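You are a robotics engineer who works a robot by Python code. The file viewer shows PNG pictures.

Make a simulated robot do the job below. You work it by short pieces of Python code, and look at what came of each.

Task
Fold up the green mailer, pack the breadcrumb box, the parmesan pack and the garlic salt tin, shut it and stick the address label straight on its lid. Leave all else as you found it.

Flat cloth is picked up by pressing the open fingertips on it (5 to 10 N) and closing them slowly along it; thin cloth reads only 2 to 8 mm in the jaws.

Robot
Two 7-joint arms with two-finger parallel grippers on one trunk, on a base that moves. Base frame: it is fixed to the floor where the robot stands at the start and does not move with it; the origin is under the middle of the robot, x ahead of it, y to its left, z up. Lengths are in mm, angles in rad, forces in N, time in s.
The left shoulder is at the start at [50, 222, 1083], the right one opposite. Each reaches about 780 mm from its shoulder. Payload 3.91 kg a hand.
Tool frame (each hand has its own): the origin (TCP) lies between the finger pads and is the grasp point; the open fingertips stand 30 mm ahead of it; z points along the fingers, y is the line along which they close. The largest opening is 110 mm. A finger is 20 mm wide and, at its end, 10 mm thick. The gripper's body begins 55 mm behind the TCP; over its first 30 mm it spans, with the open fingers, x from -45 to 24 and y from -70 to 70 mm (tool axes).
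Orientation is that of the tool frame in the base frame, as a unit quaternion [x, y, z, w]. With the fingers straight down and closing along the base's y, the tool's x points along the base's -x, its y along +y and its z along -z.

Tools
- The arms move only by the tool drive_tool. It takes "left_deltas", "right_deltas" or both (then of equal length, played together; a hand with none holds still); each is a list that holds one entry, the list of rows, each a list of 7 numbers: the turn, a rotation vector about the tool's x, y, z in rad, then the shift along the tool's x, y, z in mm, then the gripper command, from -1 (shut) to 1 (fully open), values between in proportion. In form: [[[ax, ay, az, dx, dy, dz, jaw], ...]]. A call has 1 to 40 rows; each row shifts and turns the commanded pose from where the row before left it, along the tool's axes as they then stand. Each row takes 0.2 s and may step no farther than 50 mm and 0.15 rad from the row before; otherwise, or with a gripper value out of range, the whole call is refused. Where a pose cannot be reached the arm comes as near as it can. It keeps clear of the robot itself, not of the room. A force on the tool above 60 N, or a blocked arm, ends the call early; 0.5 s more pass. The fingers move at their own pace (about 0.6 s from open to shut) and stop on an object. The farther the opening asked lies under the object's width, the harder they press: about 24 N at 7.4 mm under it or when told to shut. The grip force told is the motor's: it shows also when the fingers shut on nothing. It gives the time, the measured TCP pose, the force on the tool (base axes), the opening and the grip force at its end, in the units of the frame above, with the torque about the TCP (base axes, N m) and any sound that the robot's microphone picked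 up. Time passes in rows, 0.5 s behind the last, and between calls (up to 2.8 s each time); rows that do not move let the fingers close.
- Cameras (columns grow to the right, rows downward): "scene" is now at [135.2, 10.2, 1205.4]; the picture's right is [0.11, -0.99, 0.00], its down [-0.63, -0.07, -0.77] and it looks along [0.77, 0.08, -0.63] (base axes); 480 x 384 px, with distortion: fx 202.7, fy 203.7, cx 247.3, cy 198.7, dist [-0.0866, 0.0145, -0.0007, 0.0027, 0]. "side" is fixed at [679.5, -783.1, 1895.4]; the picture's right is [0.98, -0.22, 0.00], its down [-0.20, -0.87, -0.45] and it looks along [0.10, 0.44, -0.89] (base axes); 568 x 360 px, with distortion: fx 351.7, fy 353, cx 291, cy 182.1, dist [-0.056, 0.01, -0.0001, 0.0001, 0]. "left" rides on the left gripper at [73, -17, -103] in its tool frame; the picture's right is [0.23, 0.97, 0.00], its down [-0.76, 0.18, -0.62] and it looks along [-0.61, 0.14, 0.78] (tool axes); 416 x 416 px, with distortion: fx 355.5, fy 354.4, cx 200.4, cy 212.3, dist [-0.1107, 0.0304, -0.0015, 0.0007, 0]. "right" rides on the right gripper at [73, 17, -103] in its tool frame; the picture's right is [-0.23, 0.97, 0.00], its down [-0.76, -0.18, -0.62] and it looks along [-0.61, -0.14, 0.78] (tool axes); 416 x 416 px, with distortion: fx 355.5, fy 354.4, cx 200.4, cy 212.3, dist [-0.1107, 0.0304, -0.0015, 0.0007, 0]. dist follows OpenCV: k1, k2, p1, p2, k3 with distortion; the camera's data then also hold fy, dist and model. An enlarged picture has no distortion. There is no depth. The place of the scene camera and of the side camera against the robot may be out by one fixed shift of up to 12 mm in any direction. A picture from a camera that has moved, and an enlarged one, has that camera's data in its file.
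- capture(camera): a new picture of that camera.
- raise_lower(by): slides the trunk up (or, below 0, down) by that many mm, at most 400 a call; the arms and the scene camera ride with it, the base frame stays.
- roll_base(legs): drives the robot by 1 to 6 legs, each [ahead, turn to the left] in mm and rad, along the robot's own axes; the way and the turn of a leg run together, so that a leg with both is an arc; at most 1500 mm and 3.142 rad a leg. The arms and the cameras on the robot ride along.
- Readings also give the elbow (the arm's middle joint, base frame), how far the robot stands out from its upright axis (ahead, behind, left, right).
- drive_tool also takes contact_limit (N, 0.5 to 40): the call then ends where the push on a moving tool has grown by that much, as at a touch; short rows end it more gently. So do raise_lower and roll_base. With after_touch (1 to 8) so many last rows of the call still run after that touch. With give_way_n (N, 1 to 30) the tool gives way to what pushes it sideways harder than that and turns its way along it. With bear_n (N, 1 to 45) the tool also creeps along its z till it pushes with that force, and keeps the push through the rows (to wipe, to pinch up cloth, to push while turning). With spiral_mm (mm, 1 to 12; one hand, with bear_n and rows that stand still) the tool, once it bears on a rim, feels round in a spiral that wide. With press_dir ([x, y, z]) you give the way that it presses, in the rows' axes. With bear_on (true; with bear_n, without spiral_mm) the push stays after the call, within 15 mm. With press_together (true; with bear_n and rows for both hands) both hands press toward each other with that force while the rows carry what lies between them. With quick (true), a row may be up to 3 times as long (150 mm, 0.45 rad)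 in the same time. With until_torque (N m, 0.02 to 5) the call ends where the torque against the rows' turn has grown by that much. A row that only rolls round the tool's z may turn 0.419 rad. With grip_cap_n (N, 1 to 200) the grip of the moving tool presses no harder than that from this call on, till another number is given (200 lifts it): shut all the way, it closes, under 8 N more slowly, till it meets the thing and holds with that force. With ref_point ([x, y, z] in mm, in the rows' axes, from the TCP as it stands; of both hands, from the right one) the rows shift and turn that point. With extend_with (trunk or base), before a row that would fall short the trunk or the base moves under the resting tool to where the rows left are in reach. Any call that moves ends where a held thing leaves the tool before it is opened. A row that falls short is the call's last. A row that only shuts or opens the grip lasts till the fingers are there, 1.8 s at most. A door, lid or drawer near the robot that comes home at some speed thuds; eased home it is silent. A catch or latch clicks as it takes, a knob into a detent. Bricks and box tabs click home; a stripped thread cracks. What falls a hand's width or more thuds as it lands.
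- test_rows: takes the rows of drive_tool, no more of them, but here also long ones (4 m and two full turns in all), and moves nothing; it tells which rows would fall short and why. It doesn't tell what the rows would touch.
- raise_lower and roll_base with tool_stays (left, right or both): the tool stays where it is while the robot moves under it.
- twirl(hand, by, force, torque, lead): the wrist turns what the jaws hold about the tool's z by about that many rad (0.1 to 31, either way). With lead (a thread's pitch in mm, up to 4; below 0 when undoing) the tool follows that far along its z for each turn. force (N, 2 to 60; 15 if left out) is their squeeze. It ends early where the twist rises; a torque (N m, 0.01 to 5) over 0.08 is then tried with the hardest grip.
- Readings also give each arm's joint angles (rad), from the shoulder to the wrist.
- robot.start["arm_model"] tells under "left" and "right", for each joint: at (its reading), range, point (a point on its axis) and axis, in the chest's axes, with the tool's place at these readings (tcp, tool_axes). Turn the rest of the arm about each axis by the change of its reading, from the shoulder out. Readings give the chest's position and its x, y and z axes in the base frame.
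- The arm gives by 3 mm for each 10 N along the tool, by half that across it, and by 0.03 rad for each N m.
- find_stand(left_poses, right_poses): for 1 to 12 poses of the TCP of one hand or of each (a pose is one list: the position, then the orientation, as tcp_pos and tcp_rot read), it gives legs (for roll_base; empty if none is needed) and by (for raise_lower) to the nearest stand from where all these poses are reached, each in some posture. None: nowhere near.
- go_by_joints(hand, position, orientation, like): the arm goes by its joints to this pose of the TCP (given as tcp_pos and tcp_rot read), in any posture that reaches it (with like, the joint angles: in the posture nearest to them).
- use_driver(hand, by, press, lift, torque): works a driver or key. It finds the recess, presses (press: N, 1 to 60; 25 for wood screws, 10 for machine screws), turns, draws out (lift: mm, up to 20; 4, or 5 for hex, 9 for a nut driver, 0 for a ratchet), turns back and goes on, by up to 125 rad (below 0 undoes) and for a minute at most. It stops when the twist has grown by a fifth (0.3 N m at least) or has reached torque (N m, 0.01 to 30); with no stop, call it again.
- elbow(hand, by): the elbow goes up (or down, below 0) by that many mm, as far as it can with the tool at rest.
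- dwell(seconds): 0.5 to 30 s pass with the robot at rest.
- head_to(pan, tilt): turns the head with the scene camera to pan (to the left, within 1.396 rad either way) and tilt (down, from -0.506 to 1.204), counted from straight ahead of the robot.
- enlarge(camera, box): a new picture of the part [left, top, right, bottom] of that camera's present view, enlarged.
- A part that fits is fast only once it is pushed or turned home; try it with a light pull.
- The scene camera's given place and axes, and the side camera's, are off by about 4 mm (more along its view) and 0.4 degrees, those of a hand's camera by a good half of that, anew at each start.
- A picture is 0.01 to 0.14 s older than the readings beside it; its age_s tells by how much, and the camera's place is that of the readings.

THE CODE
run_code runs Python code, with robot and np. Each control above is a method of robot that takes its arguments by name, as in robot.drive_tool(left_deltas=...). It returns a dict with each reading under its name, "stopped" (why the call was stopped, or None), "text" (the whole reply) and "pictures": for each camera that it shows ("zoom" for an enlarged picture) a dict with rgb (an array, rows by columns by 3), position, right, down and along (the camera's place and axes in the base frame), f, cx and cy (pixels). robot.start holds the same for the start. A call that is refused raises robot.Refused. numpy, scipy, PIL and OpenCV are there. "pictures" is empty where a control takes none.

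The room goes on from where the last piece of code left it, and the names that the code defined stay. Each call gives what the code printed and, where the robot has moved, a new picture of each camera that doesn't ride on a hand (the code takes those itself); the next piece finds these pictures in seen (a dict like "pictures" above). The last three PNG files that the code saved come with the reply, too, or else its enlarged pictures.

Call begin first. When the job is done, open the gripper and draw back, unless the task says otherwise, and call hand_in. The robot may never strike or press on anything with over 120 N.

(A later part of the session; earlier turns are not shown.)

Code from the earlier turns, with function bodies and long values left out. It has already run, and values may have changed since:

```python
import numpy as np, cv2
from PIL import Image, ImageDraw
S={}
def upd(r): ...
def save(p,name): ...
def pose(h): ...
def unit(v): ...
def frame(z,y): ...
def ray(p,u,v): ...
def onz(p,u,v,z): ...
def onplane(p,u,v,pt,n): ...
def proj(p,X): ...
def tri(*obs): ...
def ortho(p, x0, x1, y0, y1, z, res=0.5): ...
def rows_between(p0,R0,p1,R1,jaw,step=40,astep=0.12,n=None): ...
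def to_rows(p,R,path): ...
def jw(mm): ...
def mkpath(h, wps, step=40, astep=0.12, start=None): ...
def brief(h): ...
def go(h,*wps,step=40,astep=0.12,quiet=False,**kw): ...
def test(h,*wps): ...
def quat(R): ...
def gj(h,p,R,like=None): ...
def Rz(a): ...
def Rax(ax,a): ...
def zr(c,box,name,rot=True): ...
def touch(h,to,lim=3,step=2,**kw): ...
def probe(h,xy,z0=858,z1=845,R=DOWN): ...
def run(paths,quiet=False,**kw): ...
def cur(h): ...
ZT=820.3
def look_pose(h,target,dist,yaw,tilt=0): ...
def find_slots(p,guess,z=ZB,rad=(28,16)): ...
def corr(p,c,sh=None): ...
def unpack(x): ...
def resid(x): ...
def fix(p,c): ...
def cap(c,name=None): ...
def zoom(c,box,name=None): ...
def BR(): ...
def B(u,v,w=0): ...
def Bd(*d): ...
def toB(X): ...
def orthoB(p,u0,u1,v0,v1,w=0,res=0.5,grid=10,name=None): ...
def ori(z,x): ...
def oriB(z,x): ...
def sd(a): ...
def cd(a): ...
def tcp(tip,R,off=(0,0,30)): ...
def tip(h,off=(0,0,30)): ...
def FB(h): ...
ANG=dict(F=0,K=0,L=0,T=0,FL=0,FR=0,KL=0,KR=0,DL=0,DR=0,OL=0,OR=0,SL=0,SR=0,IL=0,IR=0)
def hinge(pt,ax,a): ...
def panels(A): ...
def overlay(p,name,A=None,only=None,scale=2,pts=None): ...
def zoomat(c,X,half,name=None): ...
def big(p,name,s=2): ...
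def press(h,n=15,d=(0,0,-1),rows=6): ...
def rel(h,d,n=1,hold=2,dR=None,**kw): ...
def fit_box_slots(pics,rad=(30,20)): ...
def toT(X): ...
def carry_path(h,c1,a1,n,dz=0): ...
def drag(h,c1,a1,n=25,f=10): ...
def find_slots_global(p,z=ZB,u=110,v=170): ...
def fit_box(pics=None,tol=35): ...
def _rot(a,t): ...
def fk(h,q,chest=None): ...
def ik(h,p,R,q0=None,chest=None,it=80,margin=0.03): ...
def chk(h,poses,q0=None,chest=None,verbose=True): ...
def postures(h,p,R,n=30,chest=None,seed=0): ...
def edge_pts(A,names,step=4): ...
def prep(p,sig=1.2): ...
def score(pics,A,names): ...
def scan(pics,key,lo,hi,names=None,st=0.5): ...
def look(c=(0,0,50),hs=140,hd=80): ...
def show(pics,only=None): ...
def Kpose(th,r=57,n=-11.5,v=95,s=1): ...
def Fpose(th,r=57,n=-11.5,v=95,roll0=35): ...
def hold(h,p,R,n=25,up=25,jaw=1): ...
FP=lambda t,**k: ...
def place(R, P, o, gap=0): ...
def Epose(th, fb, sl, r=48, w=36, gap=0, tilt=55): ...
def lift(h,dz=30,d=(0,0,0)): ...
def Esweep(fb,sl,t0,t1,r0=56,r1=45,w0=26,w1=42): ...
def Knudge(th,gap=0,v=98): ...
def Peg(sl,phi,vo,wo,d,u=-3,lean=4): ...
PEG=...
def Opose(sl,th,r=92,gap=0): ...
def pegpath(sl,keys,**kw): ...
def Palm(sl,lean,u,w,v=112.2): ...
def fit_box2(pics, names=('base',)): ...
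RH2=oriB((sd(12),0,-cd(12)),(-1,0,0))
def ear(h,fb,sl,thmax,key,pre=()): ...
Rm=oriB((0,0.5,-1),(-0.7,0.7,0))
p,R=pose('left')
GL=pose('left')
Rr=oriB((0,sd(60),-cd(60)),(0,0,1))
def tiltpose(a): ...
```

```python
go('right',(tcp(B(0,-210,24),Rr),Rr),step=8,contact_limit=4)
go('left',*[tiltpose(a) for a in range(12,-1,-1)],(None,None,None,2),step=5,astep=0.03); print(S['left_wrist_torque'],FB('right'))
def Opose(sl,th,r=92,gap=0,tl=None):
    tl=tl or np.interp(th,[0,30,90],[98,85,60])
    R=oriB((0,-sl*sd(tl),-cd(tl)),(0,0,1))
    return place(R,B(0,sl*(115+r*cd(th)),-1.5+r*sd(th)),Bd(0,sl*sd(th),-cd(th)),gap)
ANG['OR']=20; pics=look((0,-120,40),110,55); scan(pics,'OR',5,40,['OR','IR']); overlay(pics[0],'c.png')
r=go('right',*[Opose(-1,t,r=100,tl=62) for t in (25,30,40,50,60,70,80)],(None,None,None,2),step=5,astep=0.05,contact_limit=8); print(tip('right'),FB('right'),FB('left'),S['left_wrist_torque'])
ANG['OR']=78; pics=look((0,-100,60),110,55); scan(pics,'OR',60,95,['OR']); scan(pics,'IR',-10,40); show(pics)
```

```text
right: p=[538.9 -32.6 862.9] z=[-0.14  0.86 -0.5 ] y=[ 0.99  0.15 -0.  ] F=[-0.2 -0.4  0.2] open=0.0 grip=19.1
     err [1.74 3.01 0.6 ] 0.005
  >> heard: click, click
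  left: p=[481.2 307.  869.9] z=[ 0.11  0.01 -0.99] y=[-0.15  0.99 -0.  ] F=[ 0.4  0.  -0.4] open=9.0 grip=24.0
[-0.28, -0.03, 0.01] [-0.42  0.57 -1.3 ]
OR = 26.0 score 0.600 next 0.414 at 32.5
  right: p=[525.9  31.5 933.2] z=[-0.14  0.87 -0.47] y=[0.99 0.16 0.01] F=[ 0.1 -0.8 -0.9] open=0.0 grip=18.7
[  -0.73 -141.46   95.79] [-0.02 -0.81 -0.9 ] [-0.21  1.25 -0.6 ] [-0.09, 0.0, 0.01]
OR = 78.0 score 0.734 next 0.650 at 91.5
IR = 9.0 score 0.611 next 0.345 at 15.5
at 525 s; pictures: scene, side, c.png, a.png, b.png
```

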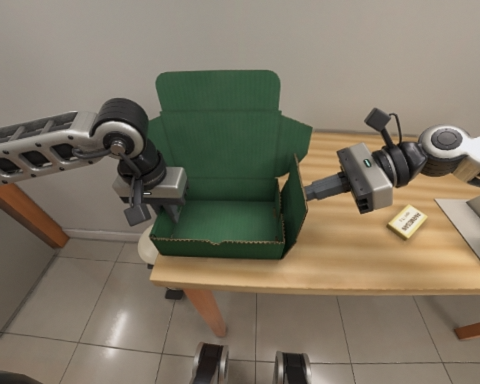

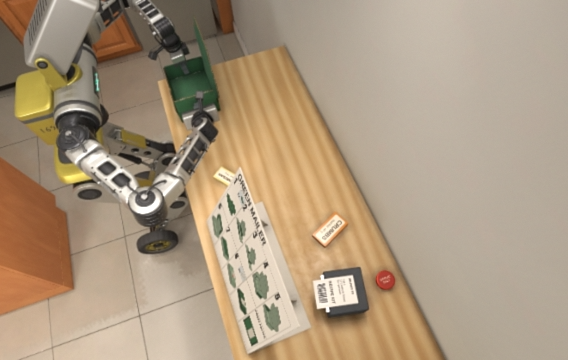

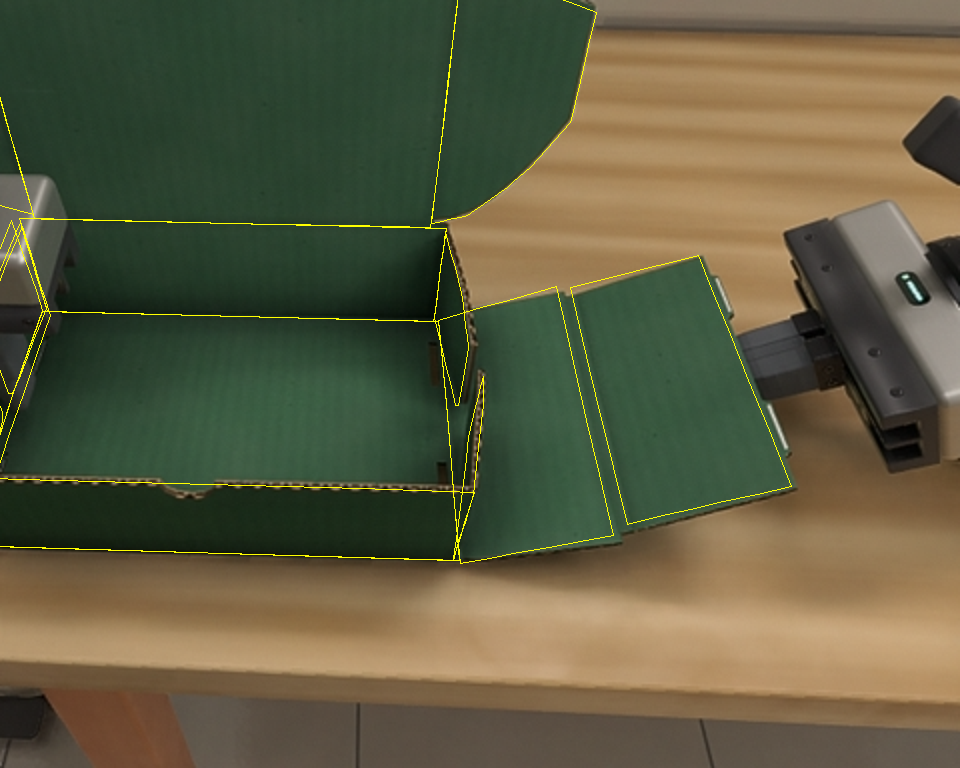

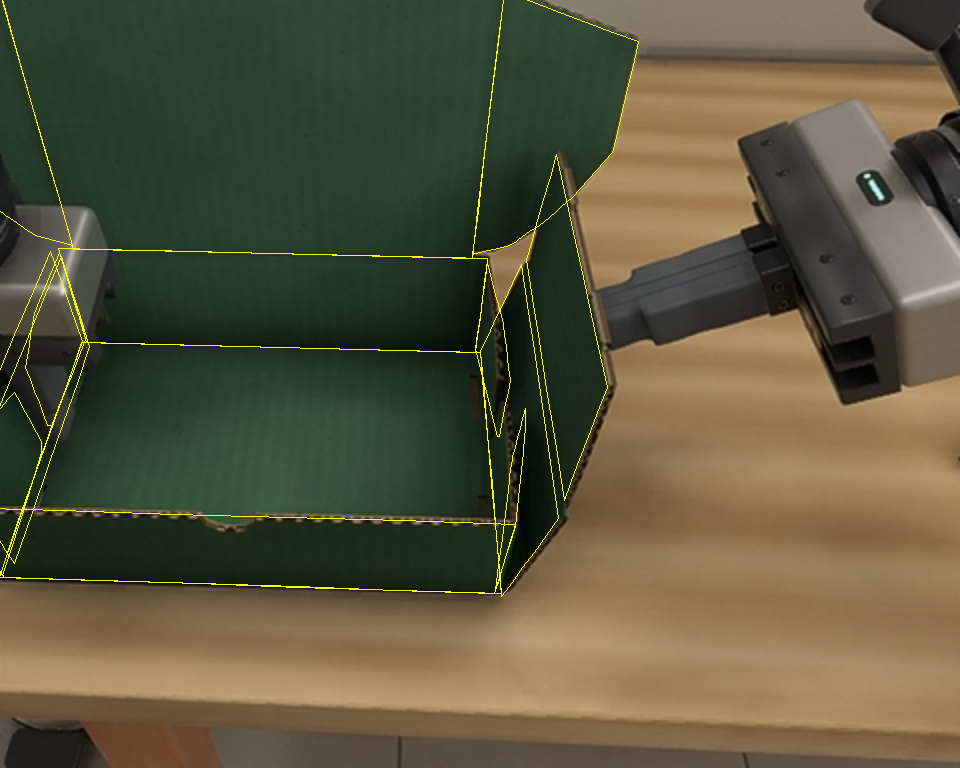

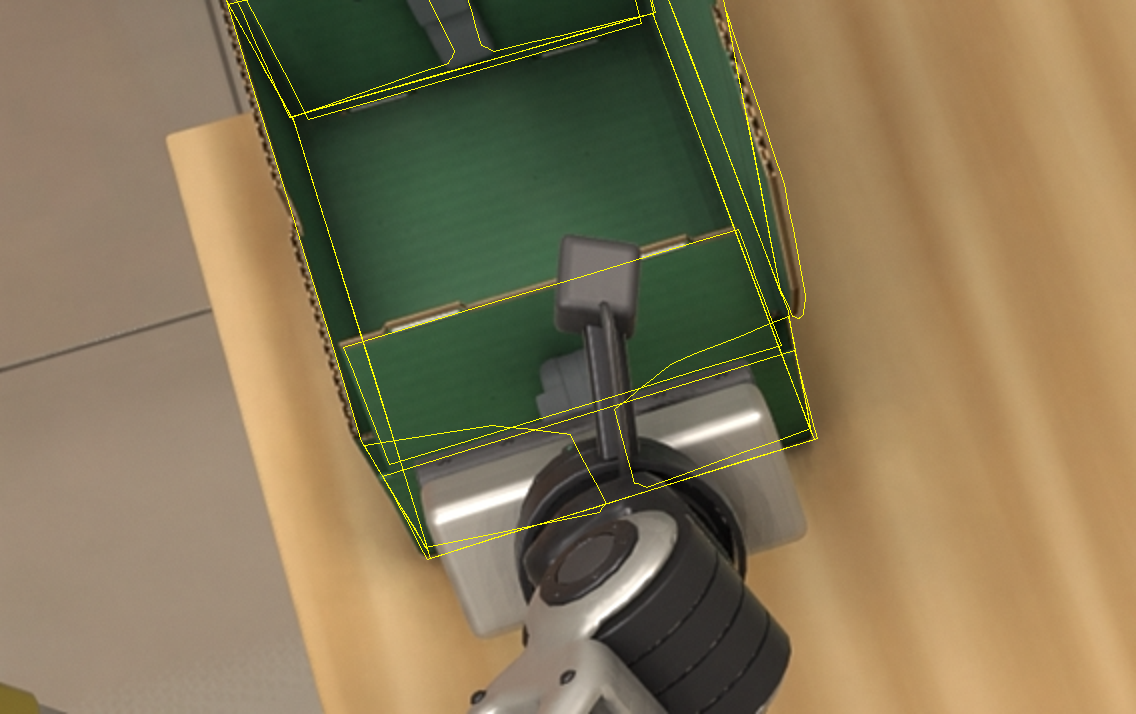

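```python
R=pose('right')[1]
go('right',(tcp(B(0,-185,85),R),R),(tcp(B(0,-235,75),R),R),step=10,quiet=True)
p,R=pose('left'); run({'left':[(p,R,jw(26))]*4},quiet=True)
go('left',(*Palm(1,6,3,90),jw(26)),step=12,quiet=True)
pH2=tcp(B(5,54,0),RH2,(10,0,30))
go('left',(pH2+[0,0,90],RH2,jw(62)),step=15,quiet=True)
hold('left',pH2,RH2,28,jaw=jw(62))
r=go('right',*[Opose(-1,t,r=100,tl=62) for t in (45,60,75,85,90,94)],(None,None,None,4),step=5,astep=0.05,contact_limit=9); print(tip('right'),FB('right'))
ANG['OR']=89; pics=look((0,-100,60),110,55); scan(pics,'IR',-10,40); overlay(pics[0],'c.png')
R=pose('right')[1]
go('right',(tcp(B(0,-170,95),R),R),(tcp(B(0,-215,85),R),R),(tcp(B(0,-240,85),R),R),step=10,quiet=True)
pics=look((0,-100,60),130,55); ANG['IR']=0; scan(pics,'OR',40,100,['OR','IR']); scan(pics,'K',75,100,['DR','T']); scan(pics,'F',80,100,['F']); show(pics)
```

```text
>> stopped in row 9 (left hand): the force on the tool changed by as much as was asked; the commanded pose now lies on the row's line, as far along as the tool got
  left: p=[499.5 250.9 854.3] z=[ 0.21  0.03 -0.98] y=[-0.15  0.99 -0.  ] F=[-2.9  3.4 26.7] open=62.1 grip=0.1
  torque [0.05, 0.19, 0.0] tip [13.52 52.88  1.7 ]
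  right: p=[520.1  58.6 937.7] z=[-0.14  0.87 -0.47] y=[0.99 0.16 0.  ] F=[-0.7 -1.7  0.3] open=0.0 grip=18.9
     err [-2.24 -0.55  1.67] 0.003
[  -2.36 -113.76  100.35] [-0.95 -1.57  0.3 ]
IR = 19.5 score 0.584 next 0.453 at 13.0
OR = 58.0 score 0.713 next 0.405 at 51.5
K = 88.5 score 0.283 next 0.095 at 95.0
F = 86.5 score 0.717 next 0.356 at 95.0
at 548 s; pictures: scene, side, c.png, a.png, b.png
```

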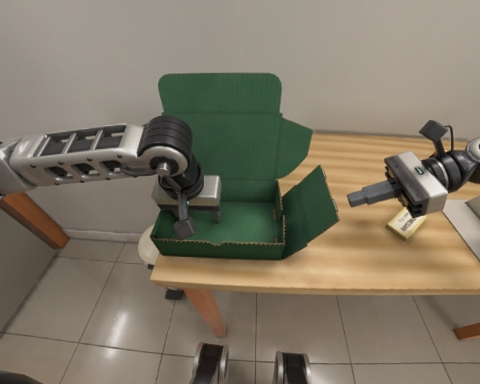

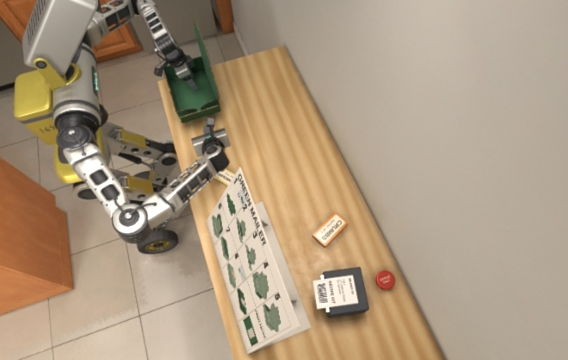

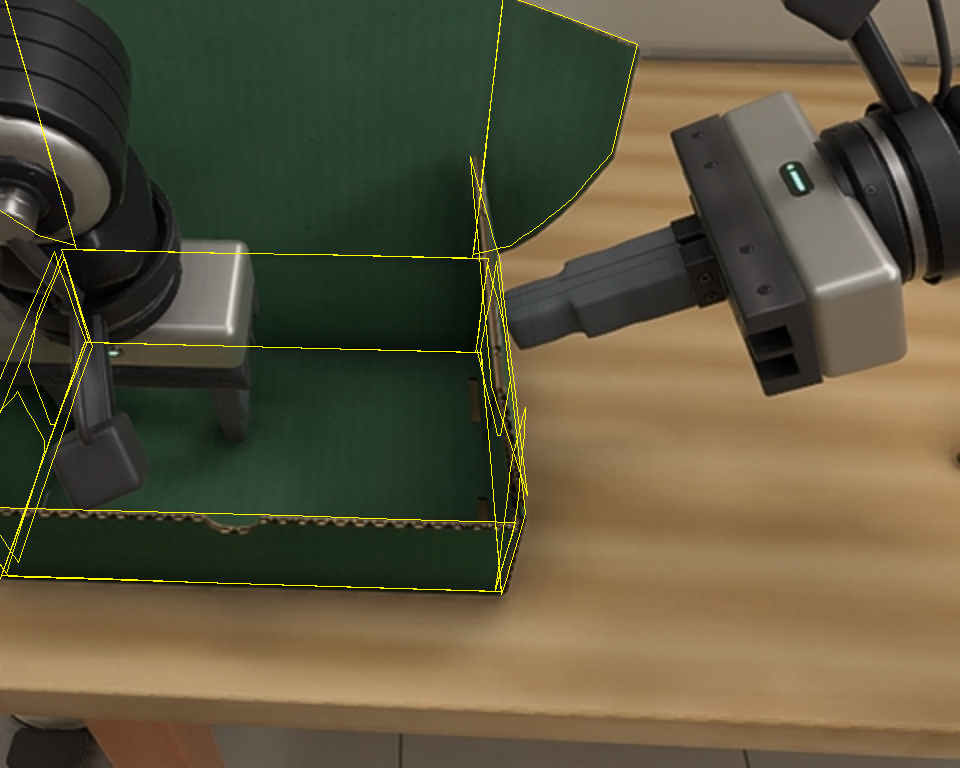

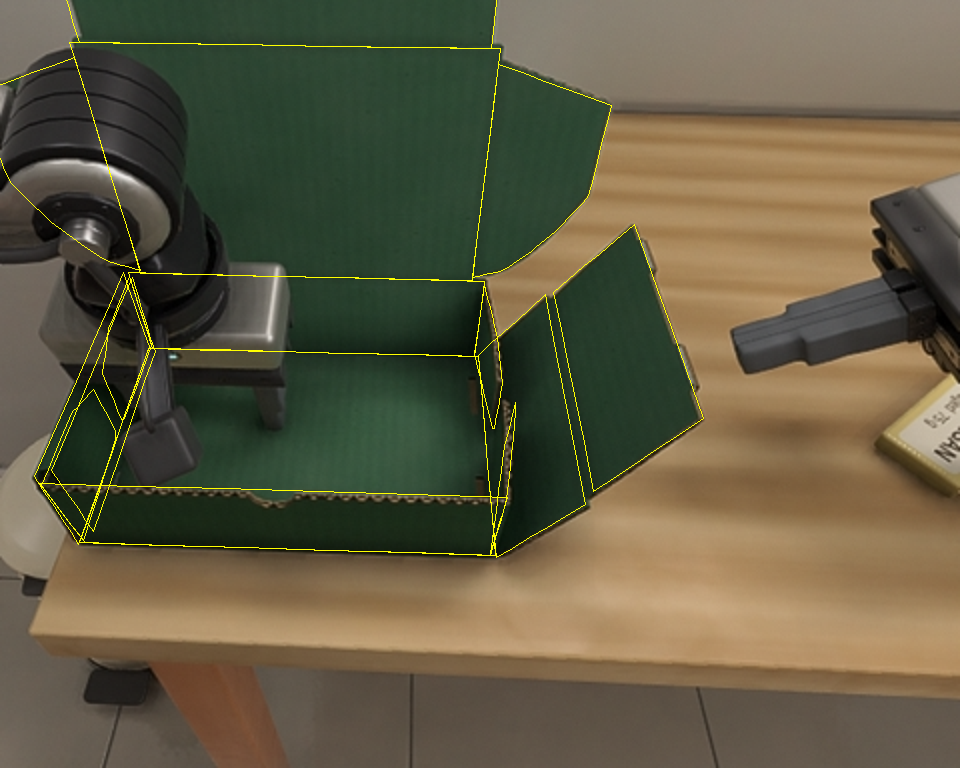

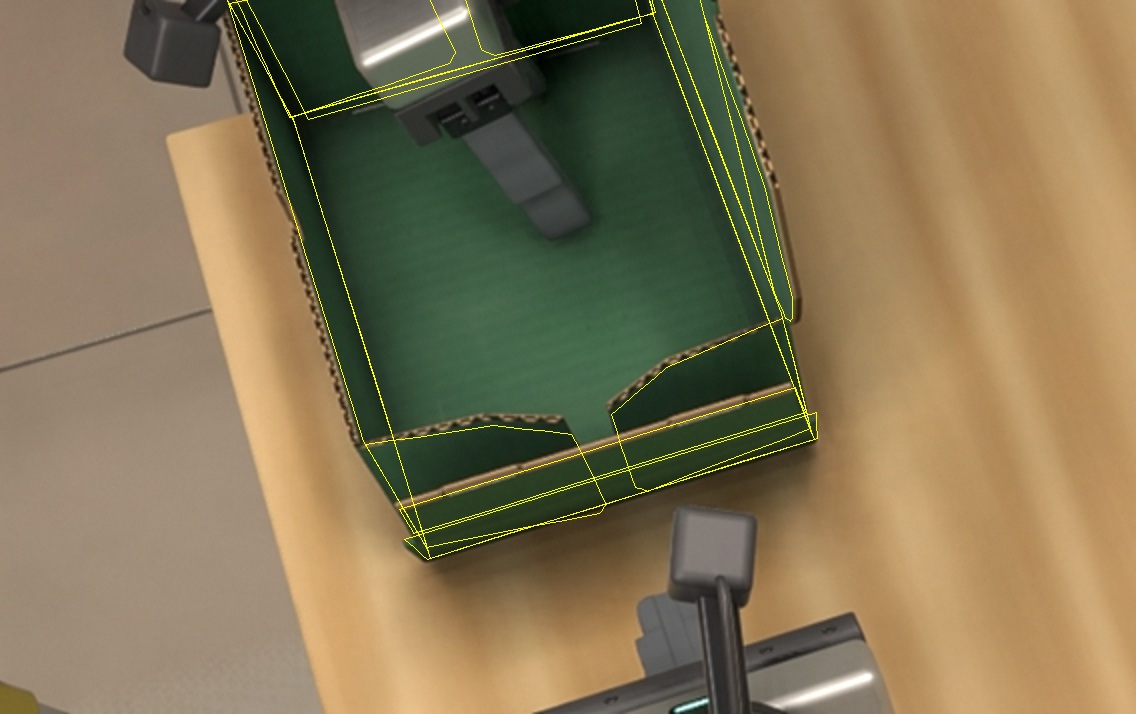

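```python
p,R,j=Peg(-1,55,253,36,85)
test('right',(tcp(B(0,-240,85),R),R,-1),(p,R,j),*[Peg(-1,*k) for k in PEG])
go('right',(tcp(B(0,-240,85),R),R,-1),(p,R,j),(None,None,None,3),step=15,astep=0.1)
path=pegpath(-1,[(55,253,36,85)]+PEG[:5]); r=run({'right':path+[path[-1]]*2}); print(FB('right'),FB('left'))
if np.linalg.norm(FB('right'))<12:
    path=pegpath(-1,PEG[4:7]); r=run({'right':path+[path[-1]]*2}); print(FB('right'),FB('left'))
pics=look((0,-100,60),110,55); ANG.update(OR=89,SR=45,IR=40,KR=90,FR=90); show(pics,only=['OR','IR','F','K'])
```

```text
17 rows: every row is in reach
  right: p=[533.  -54.3 913.6] z=[-0.06  0.82 -0.57] y=[-0.09  0.57  0.82] F=[-1.   0.6  0.7] open=85.2 grip=0.0
     err [-1.78 -0.95  2.32] 0.002
  right: p=[514.1  75.6 911.8] z=[-0.06  0.82 -0.57] y=[-0.09  0.56  0.82] F=[ 0.2 -3.1  1.2] open=72.2 grip=1.2
[-0.28 -3.09  1.2 ] [-3.2   4.14 26.9 ]
  right: p=[514.5  89.7 906.8] z=[-0.02  0.57 -0.82] y=[-0.13  0.81  0.57] F=[ 0.7 -2.5  1.7] open=63.6 grip=2.3
[ 0.31 -2.58  1.7 ] [-2.61  4.66 27.8 ]
at 562 s; pictures: scene, side, a.png, b.png
```

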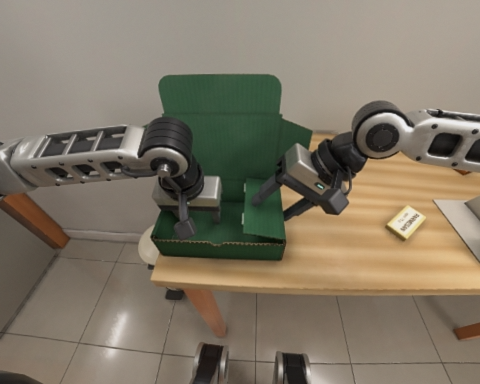

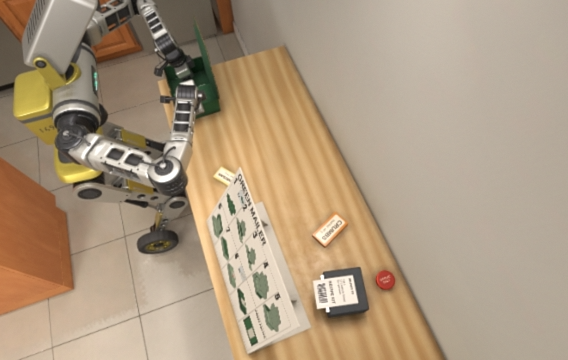

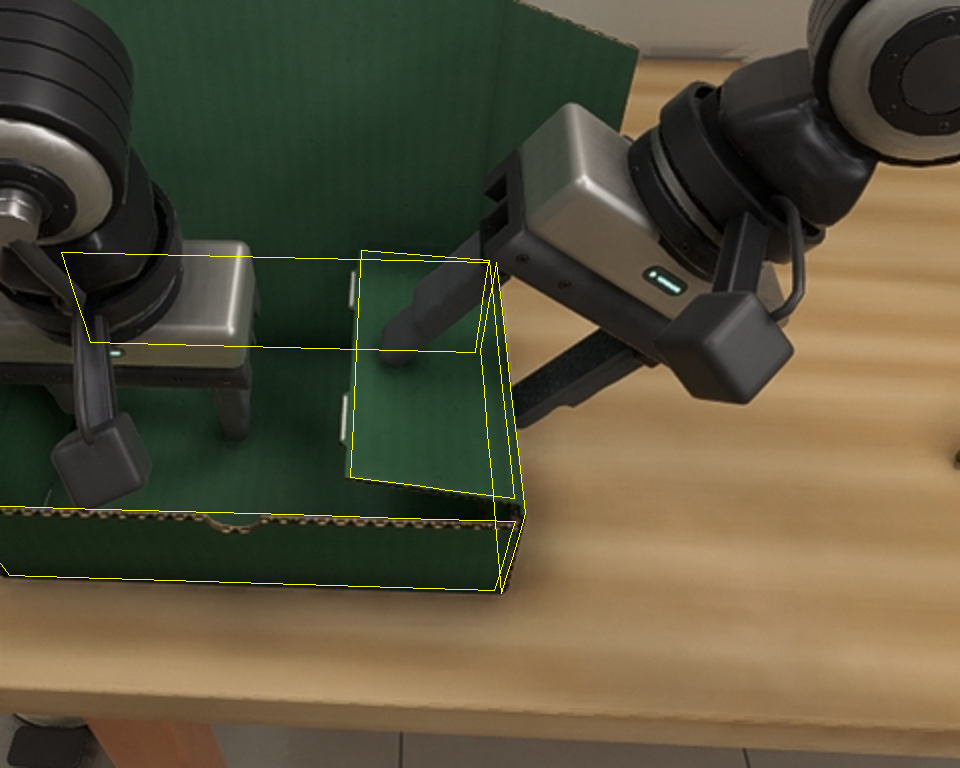

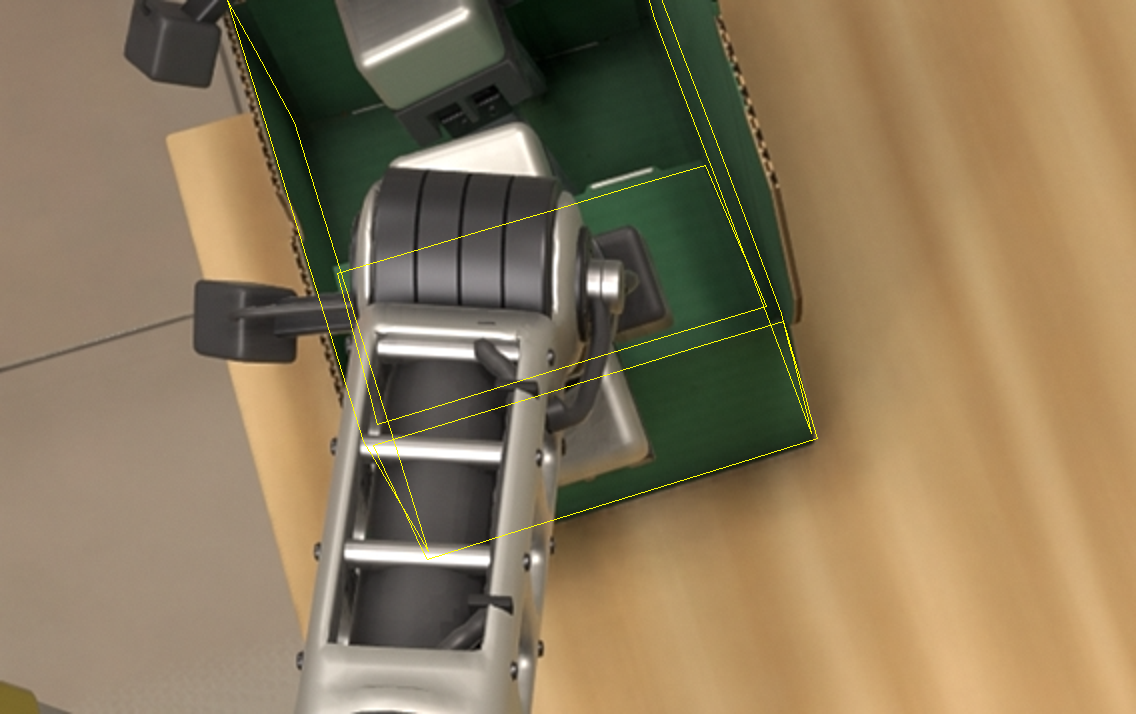

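```python
keys=PEG[6:11]+[(2,118,18,30),(0,118,12,27),(0,118,6,26)]
for a,b in ((0,3),(2,5),(4,8)):
    path=pegpath(-1,keys[a:b]); r=run({'right':path+[path[-1]]*2}); print(FB('right'),FB('left'),tip('right'))
    if np.linalg.norm(FB('right'))>16: break
else:
    p,R=pose('right')
    path=[(p+Bd(0,-dv,dw),R,-1) for dv,dw in ((1,0.5),(3,1),(5,1.5),(6,2),(6,2),(6,2))]
    r=run({'right':path}); print(FB('right'),FB('left'),tip('right'))
big(cap('right'),'c.png')
```

```text
right: p=[511.5  96.2 895.1] z=[ 0.03  0.26 -0.96] y=[-0.15  0.96  0.26] F=[ 0.4 -2.5  3.7] open=48.8 grip=1.3
[ 0.01 -2.53  3.7 ] [-2.79  4.79 28.5 ] [ -2.91 -94.08  42.88]
  right: p=[511.3  94.7 880.4] z=[ 0.05  0.1  -0.99] y=[-0.16  0.98  0.09] F=[ 0.  -2.2  4.1] open=35.2 grip=2.5
[-0.34 -2.17  4.1 ] [-2.16  3.68 27.4 ] [  -3.4  -100.51   27.29]
  right: p=[512.7  94.  863.9] z=[ 0.08  0.02 -1.  ] y=[-0.15  0.99  0.  ] F=[-0.8 -1.7 15.8] open=29.0 grip=8.7
     err [0.81 0.99 4.67] 0.011
[-1.05 -1.56 15.8 ] [-0.81  3.87 27.7 ] [  -1.78 -104.03   10.69]
  right: p=[513.4  90.6 864.5] z=[ 0.07  0.03 -1.  ] y=[-0.15  0.99  0.02] F=[0.7 5.5 8.3] open=22.6 grip=19.8
     err [-0.23  2.53 -1.4 ] 0.018
[1.54 5.33 8.3 ] [-2.08  2.86 26.7 ] [  -1.63 -106.96   11.3 ]
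at 568 s; pictures: scene, side, c.png
```

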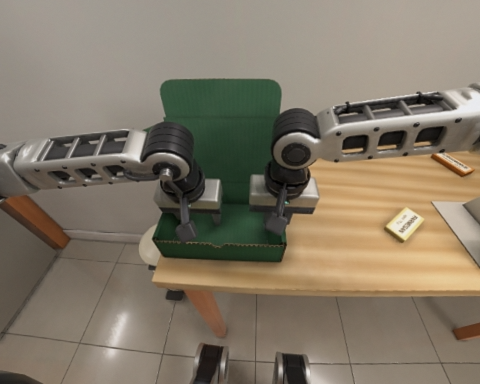

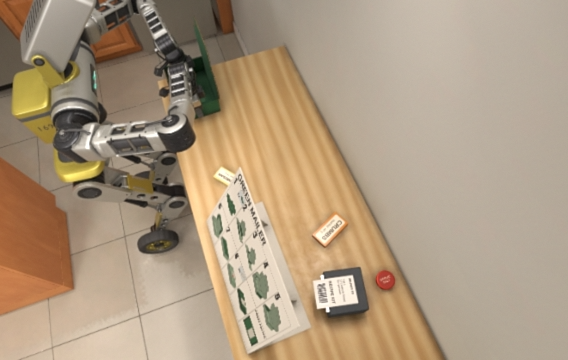

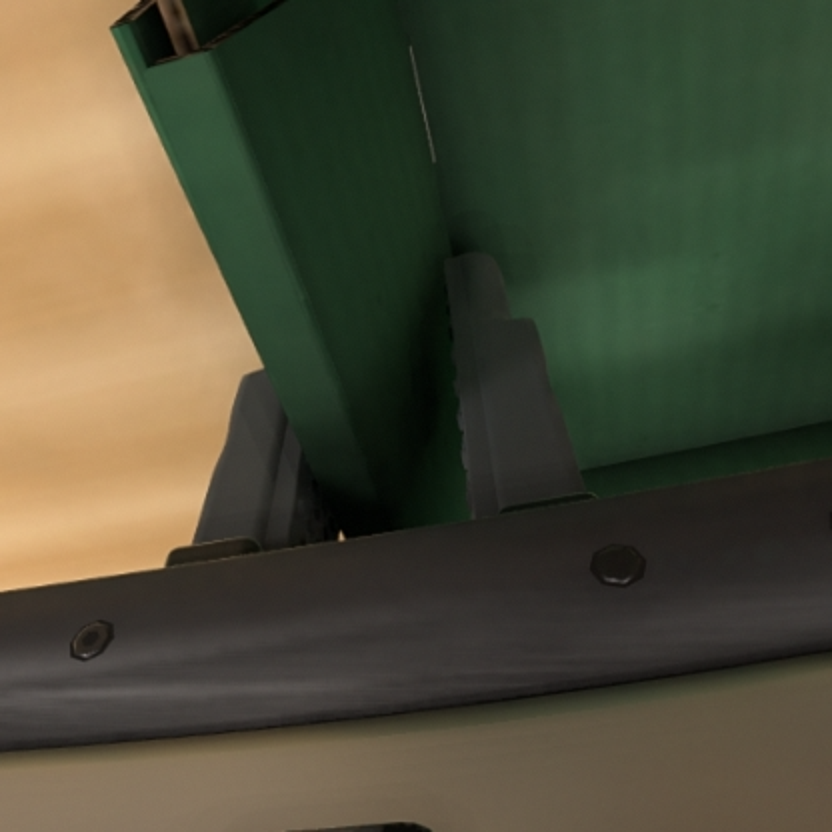

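```python
p,R=pose('right'); run({'right':[(p,R,jw(27))]*4}); print(FB('right'),tip('right'))
keys=[(0,118.5,9,27.5),(0,118.5,7,27.5),(0,118.5,5,27.5),(0,118.5,4,27.5),(0,118.5,4,27.5)]
r=run({'right':[Peg(-1,*k) for k in keys]},contact_limit=12); print(FB('right'),tip('right'))
p,R=pose('right')
path=[(p+Bd(0,-dv,dw),R,-1) for dv,dw in ((1,1),(3,2),(5,3),(6,3.5),(6.5,3.5),(6.5,3.5),(6.5,3.5))]
r=run({'right':path}); print(FB('right'),FB('left'),tip('right'))
big(cap('right'),'c.png')
```

```text
right: p=[511.9  89.5 864.2] z=[ 0.07  0.05 -1.  ] y=[-0.15  0.99  0.04] F=[ 0.1  0.3 -0.4] open=26.6 grip=0.1
[ 0.15  0.28 -0.4 ] [  -3.25 -107.4    11.01]
  right: p=[512.6  91.1 854.1] z=[ 0.06 -0.03 -1.  ] y=[-0.16  0.99 -0.04] F=[-0.9 -3.3  5.7] open=27.0 grip=0.2
     err [ 0.75 -2.15 -3.13] 0.039
[-1.4  -3.12  5.7 ] [  -2.9  -108.09    0.87]
  right: p=[514.   85.5 854.1] z=[ 0.06 -0.   -1.  ] y=[-0.16  0.99 -0.01] F=[ 2.7 -2.  -2. ] open=8.8 grip=24.4
     err [ 0.4   0.82 -3.5 ] 0.024
[ 2.36 -2.39 -2.  ] [-2.65  5.07 28.1 ] [  -2.33 -113.13    0.86]
at 573 s; pictures: scene, side, c.png
```

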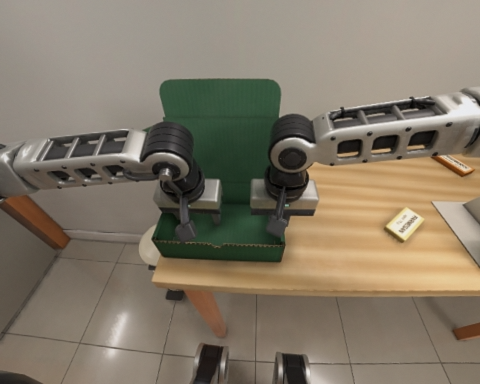

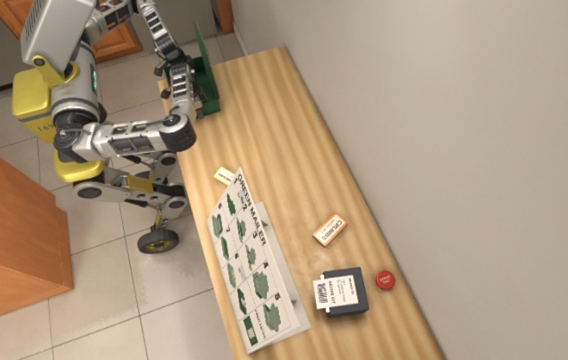

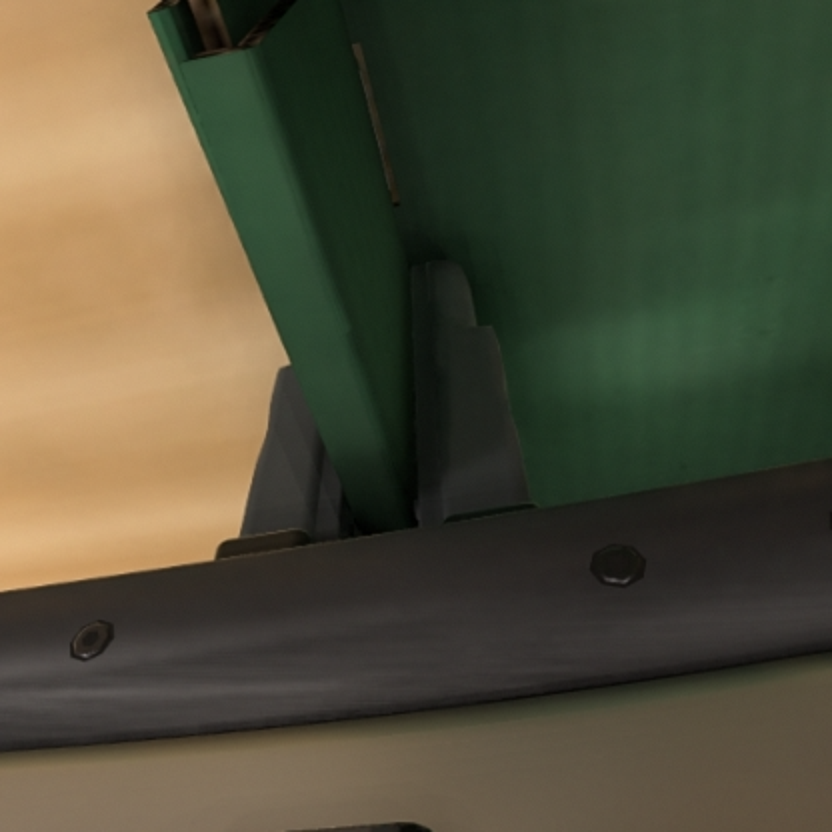

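```python
p,R=pose('right'); run({'right':[(p,R,jw(10.5))]*3})
r=go('right',(*Palm(-1,4,-2,24,v=112.8),jw(10.5)),step=4,contact_limit=8); print(tip('right'))
p,R=pose('right'); run({'right':[(p,R,-1)]*7},grip_cap_n=12)
for i in range(8):
    r=rel('right',(0,0,-2.5),n=2); print('   open',S['right_opening'],S['right_finger_force'])
    if FB('right')[2]>30 or tip('right')[2]<8: break
big(cap('right'),'c.png')
```

```text
right: p=[514.4  85.6 854.8] z=[ 0.07 -0.02 -1.  ] y=[-0.16  0.99 -0.03] F=[ 0.4  0.4 -1.8] open=10.3 grip=7.1
  >> heard: click, click
  right: p=[512.6  85.5 878.1] z=[ 0.07  0.   -1.  ] y=[-0.16  0.99 -0.01] F=[-0.4 -0.6 -1.8] open=10.6 grip=1.6
[  -3.47 -112.81   24.87]
  right: p=[512.6  85.5 878.3] z=[ 0.07  0.01 -1.  ] y=[-0.15  0.99 -0.01] F=[ 1.2 -0.1  0. ] open=8.8 grip=16.1
right tip [  -3.46 -112.69   25.07] F [ 0.27 -0.24  2.6 ]
   open 8.8 15.5
right tip [  -3.46 -112.69   25.07] F [ 0.19 -0.74  5.2 ]
   open 8.8 15.8
right tip [  -3.38 -112.6    25.08] F [-1.23 -2.03 10.8 ]
   open 8.8 14.8
right tip [  -3.31 -112.5    24.98] F [ 1.6  -2.07 15.1 ]
   open 8.8 15.6
right tip [  -2.14 -112.27   20.39] F [ 0.02 -3.75 14.  ]
   open 9.4 12.1
right tip [  -2.11 -113.12   17.9 ] F [ 0.23 -0.44 14.2 ]
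   open 9.5 11.9
right tip [  -3.27 -112.74   16.9 ] F [-0.76 -1.6  14.7 ]
   open 9.4 12.2
right tip [  -2.41 -113.13   13.9 ] F [ 1.41 -2.65 14.6 ]
   open 9.3 12.7
at 585 s; pictures: scene, side, c.png
```

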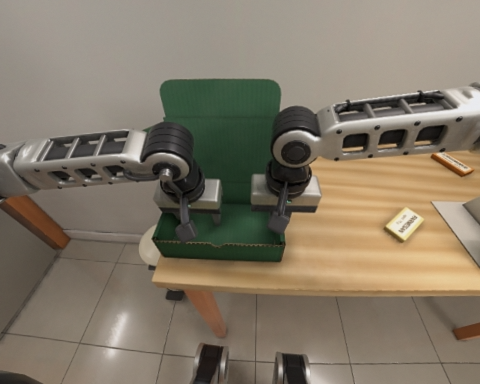

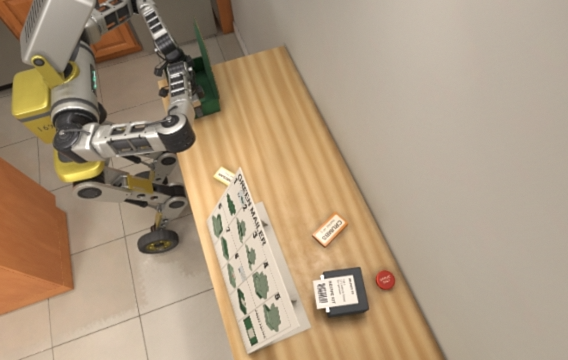

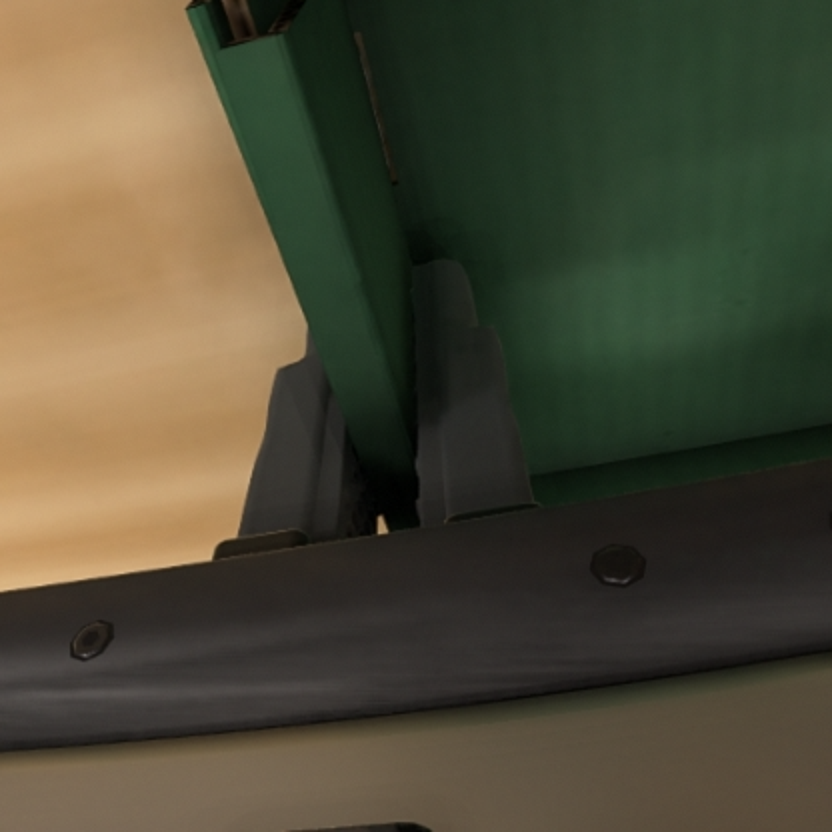

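```python
p,R=pose('right'); run({'right':[(p,R,jw(24))]*4},grip_cap_n=200,quiet=True)
lift('right',20); lift('left',25)
go('right',(*Palm(-1,4,-2,95),jw(24)),step=15,quiet=True); p,R=pose('left'); go('left',(p+[0,0,70],R),step=15,quiet=True)
Rv=oriB((sd(3),0,-cd(3)),(-1,0,0))
for h,sl in (('right',-1),('left',1)):
    go(h,(tcp(B(0,sl*104,90),Rv),Rv,-1),(None,None,None,3),(tcp(B(0,sl*104,78),Rv),),quiet=True)
    touch(h,tcp(B(0,sl*104,60),Rv),3,1,quiet=True); t0=tip(h)
    p,R=pose(h); r=run({h:[(p,R,-1)]*8},bear_n=22); print(h,t0,'->',tip(h))
    lift(h,25); go(h,(tcp(B(-20,sl*190,150),Rv),Rv,1),step=20,quiet=True)
ANG.update(OR=90,SR=90,IR=90)
pics=look((0,0,40),110,55); fit_box2(pics,['OL','OR','IL','IR']); scan(pics,'F',80,100,['F']); scan(look((60,0,150),200,80),'K',75,100,['DR','DL','T']); show(pics,only=['OL','OR','IL','IR','F','K','base'])
```

```text
>> stopped in row 10 (right hand): the force on the tool changed by as much as was asked; the commanded pose now lies on the row's line, as far along as the tool got
  right: p=[515.5  95.5 918.8] z=[ 0.06  0.01 -1.  ] y=[-0.15  0.99  0.  ] F=[-1.3 -0.7 21.3] open=0.2 grip=16.9
     err [-0.2  1.4 -3.2] 0.006
right [   0.47 -104.4    68.74] -> [   0.67 -103.     65.55]
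  >> stopped in row 11 (left hand): the force on the tool changed by as much as was asked; the commanded pose now lies on the row's line, as far along as the tool got
  >> heard: click, click
  left: p=[484.4 298.  919.5] z=[ 0.06  0.01 -1.  ] y=[-0.15  0.99  0.  ] F=[-3.4 -1.1 19.7] open=0.0 grip=18.9
     err [-0.3 -2.  -3.7] 0.004
left [  1.59 103.76  69.94] -> [  1.11 101.89  66.25]
box [500.2  196.65 823.3 ] 8.958233831656477 0.4268044671502472
F = 84.5 score 0.381 next 0.215 at 91.0
K = 88.0 score 0.579 next 0.234 at 81.5
at 609 s; pictures: scene, side, a.png, b.png
```

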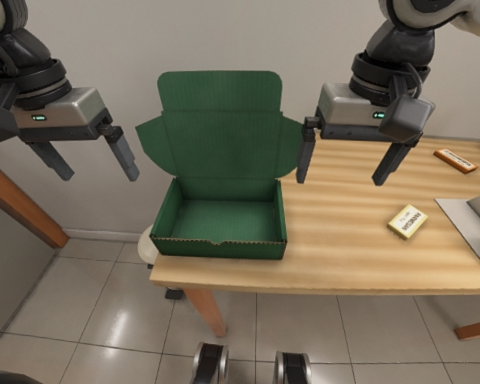

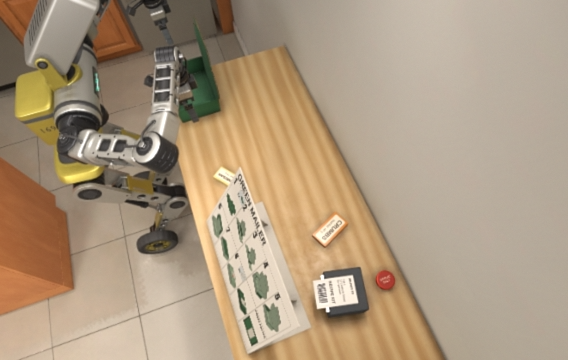

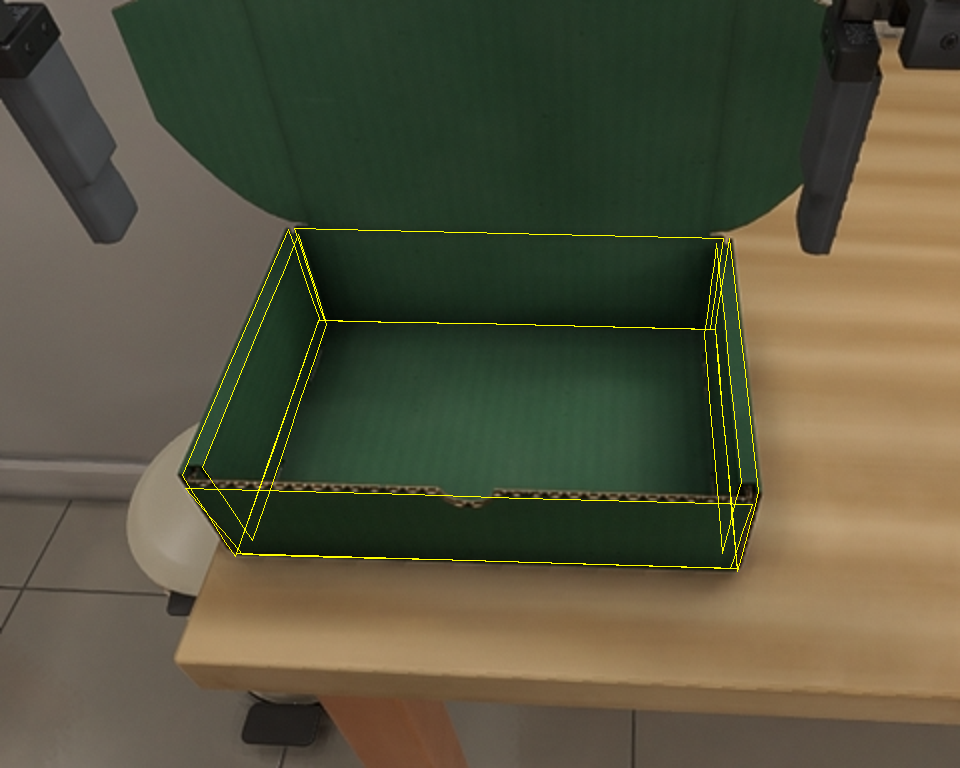

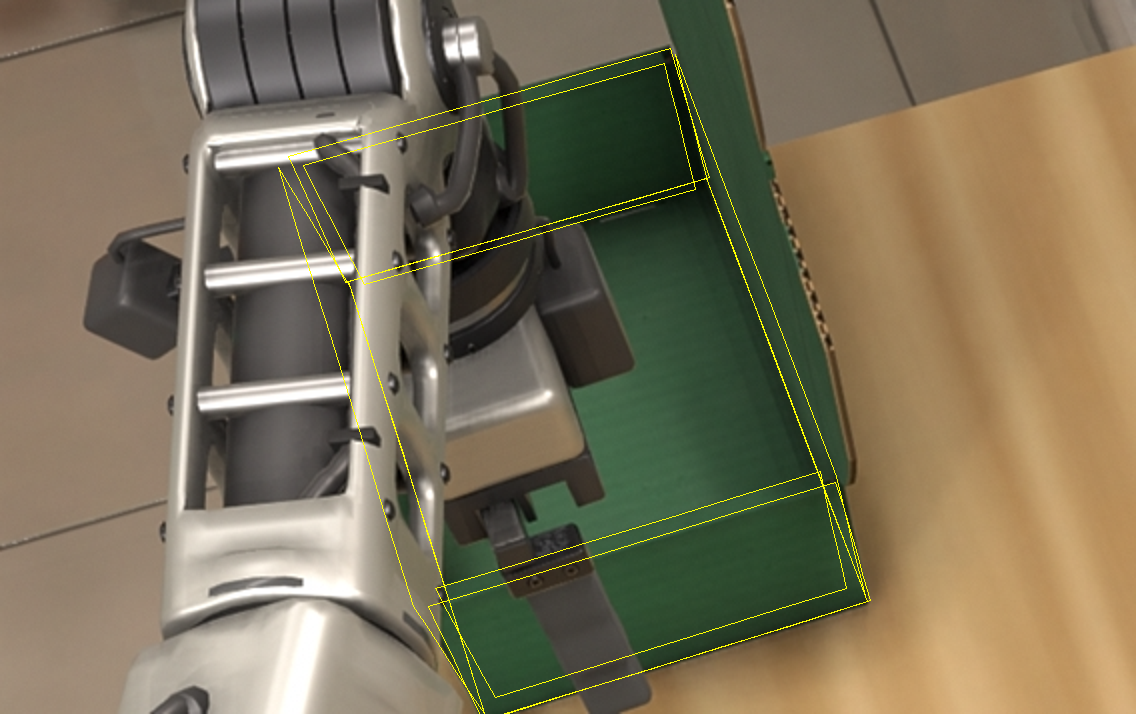

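```python
pz=zoom('side',[295,195,415,335],'a.png')
im=ortho(pz,760,1060,-760,-380,ZT+20,0.4); Image.fromarray(im).save('b.png')
upd(robot.head_to(pan=-0.62,tilt=0.55))
pc=zoomat('scene',[850,-450,830],70); big(pc,'c.png')
```

```text
at 610 s; pictures: scene, side, a.png, b.png, c.png
```

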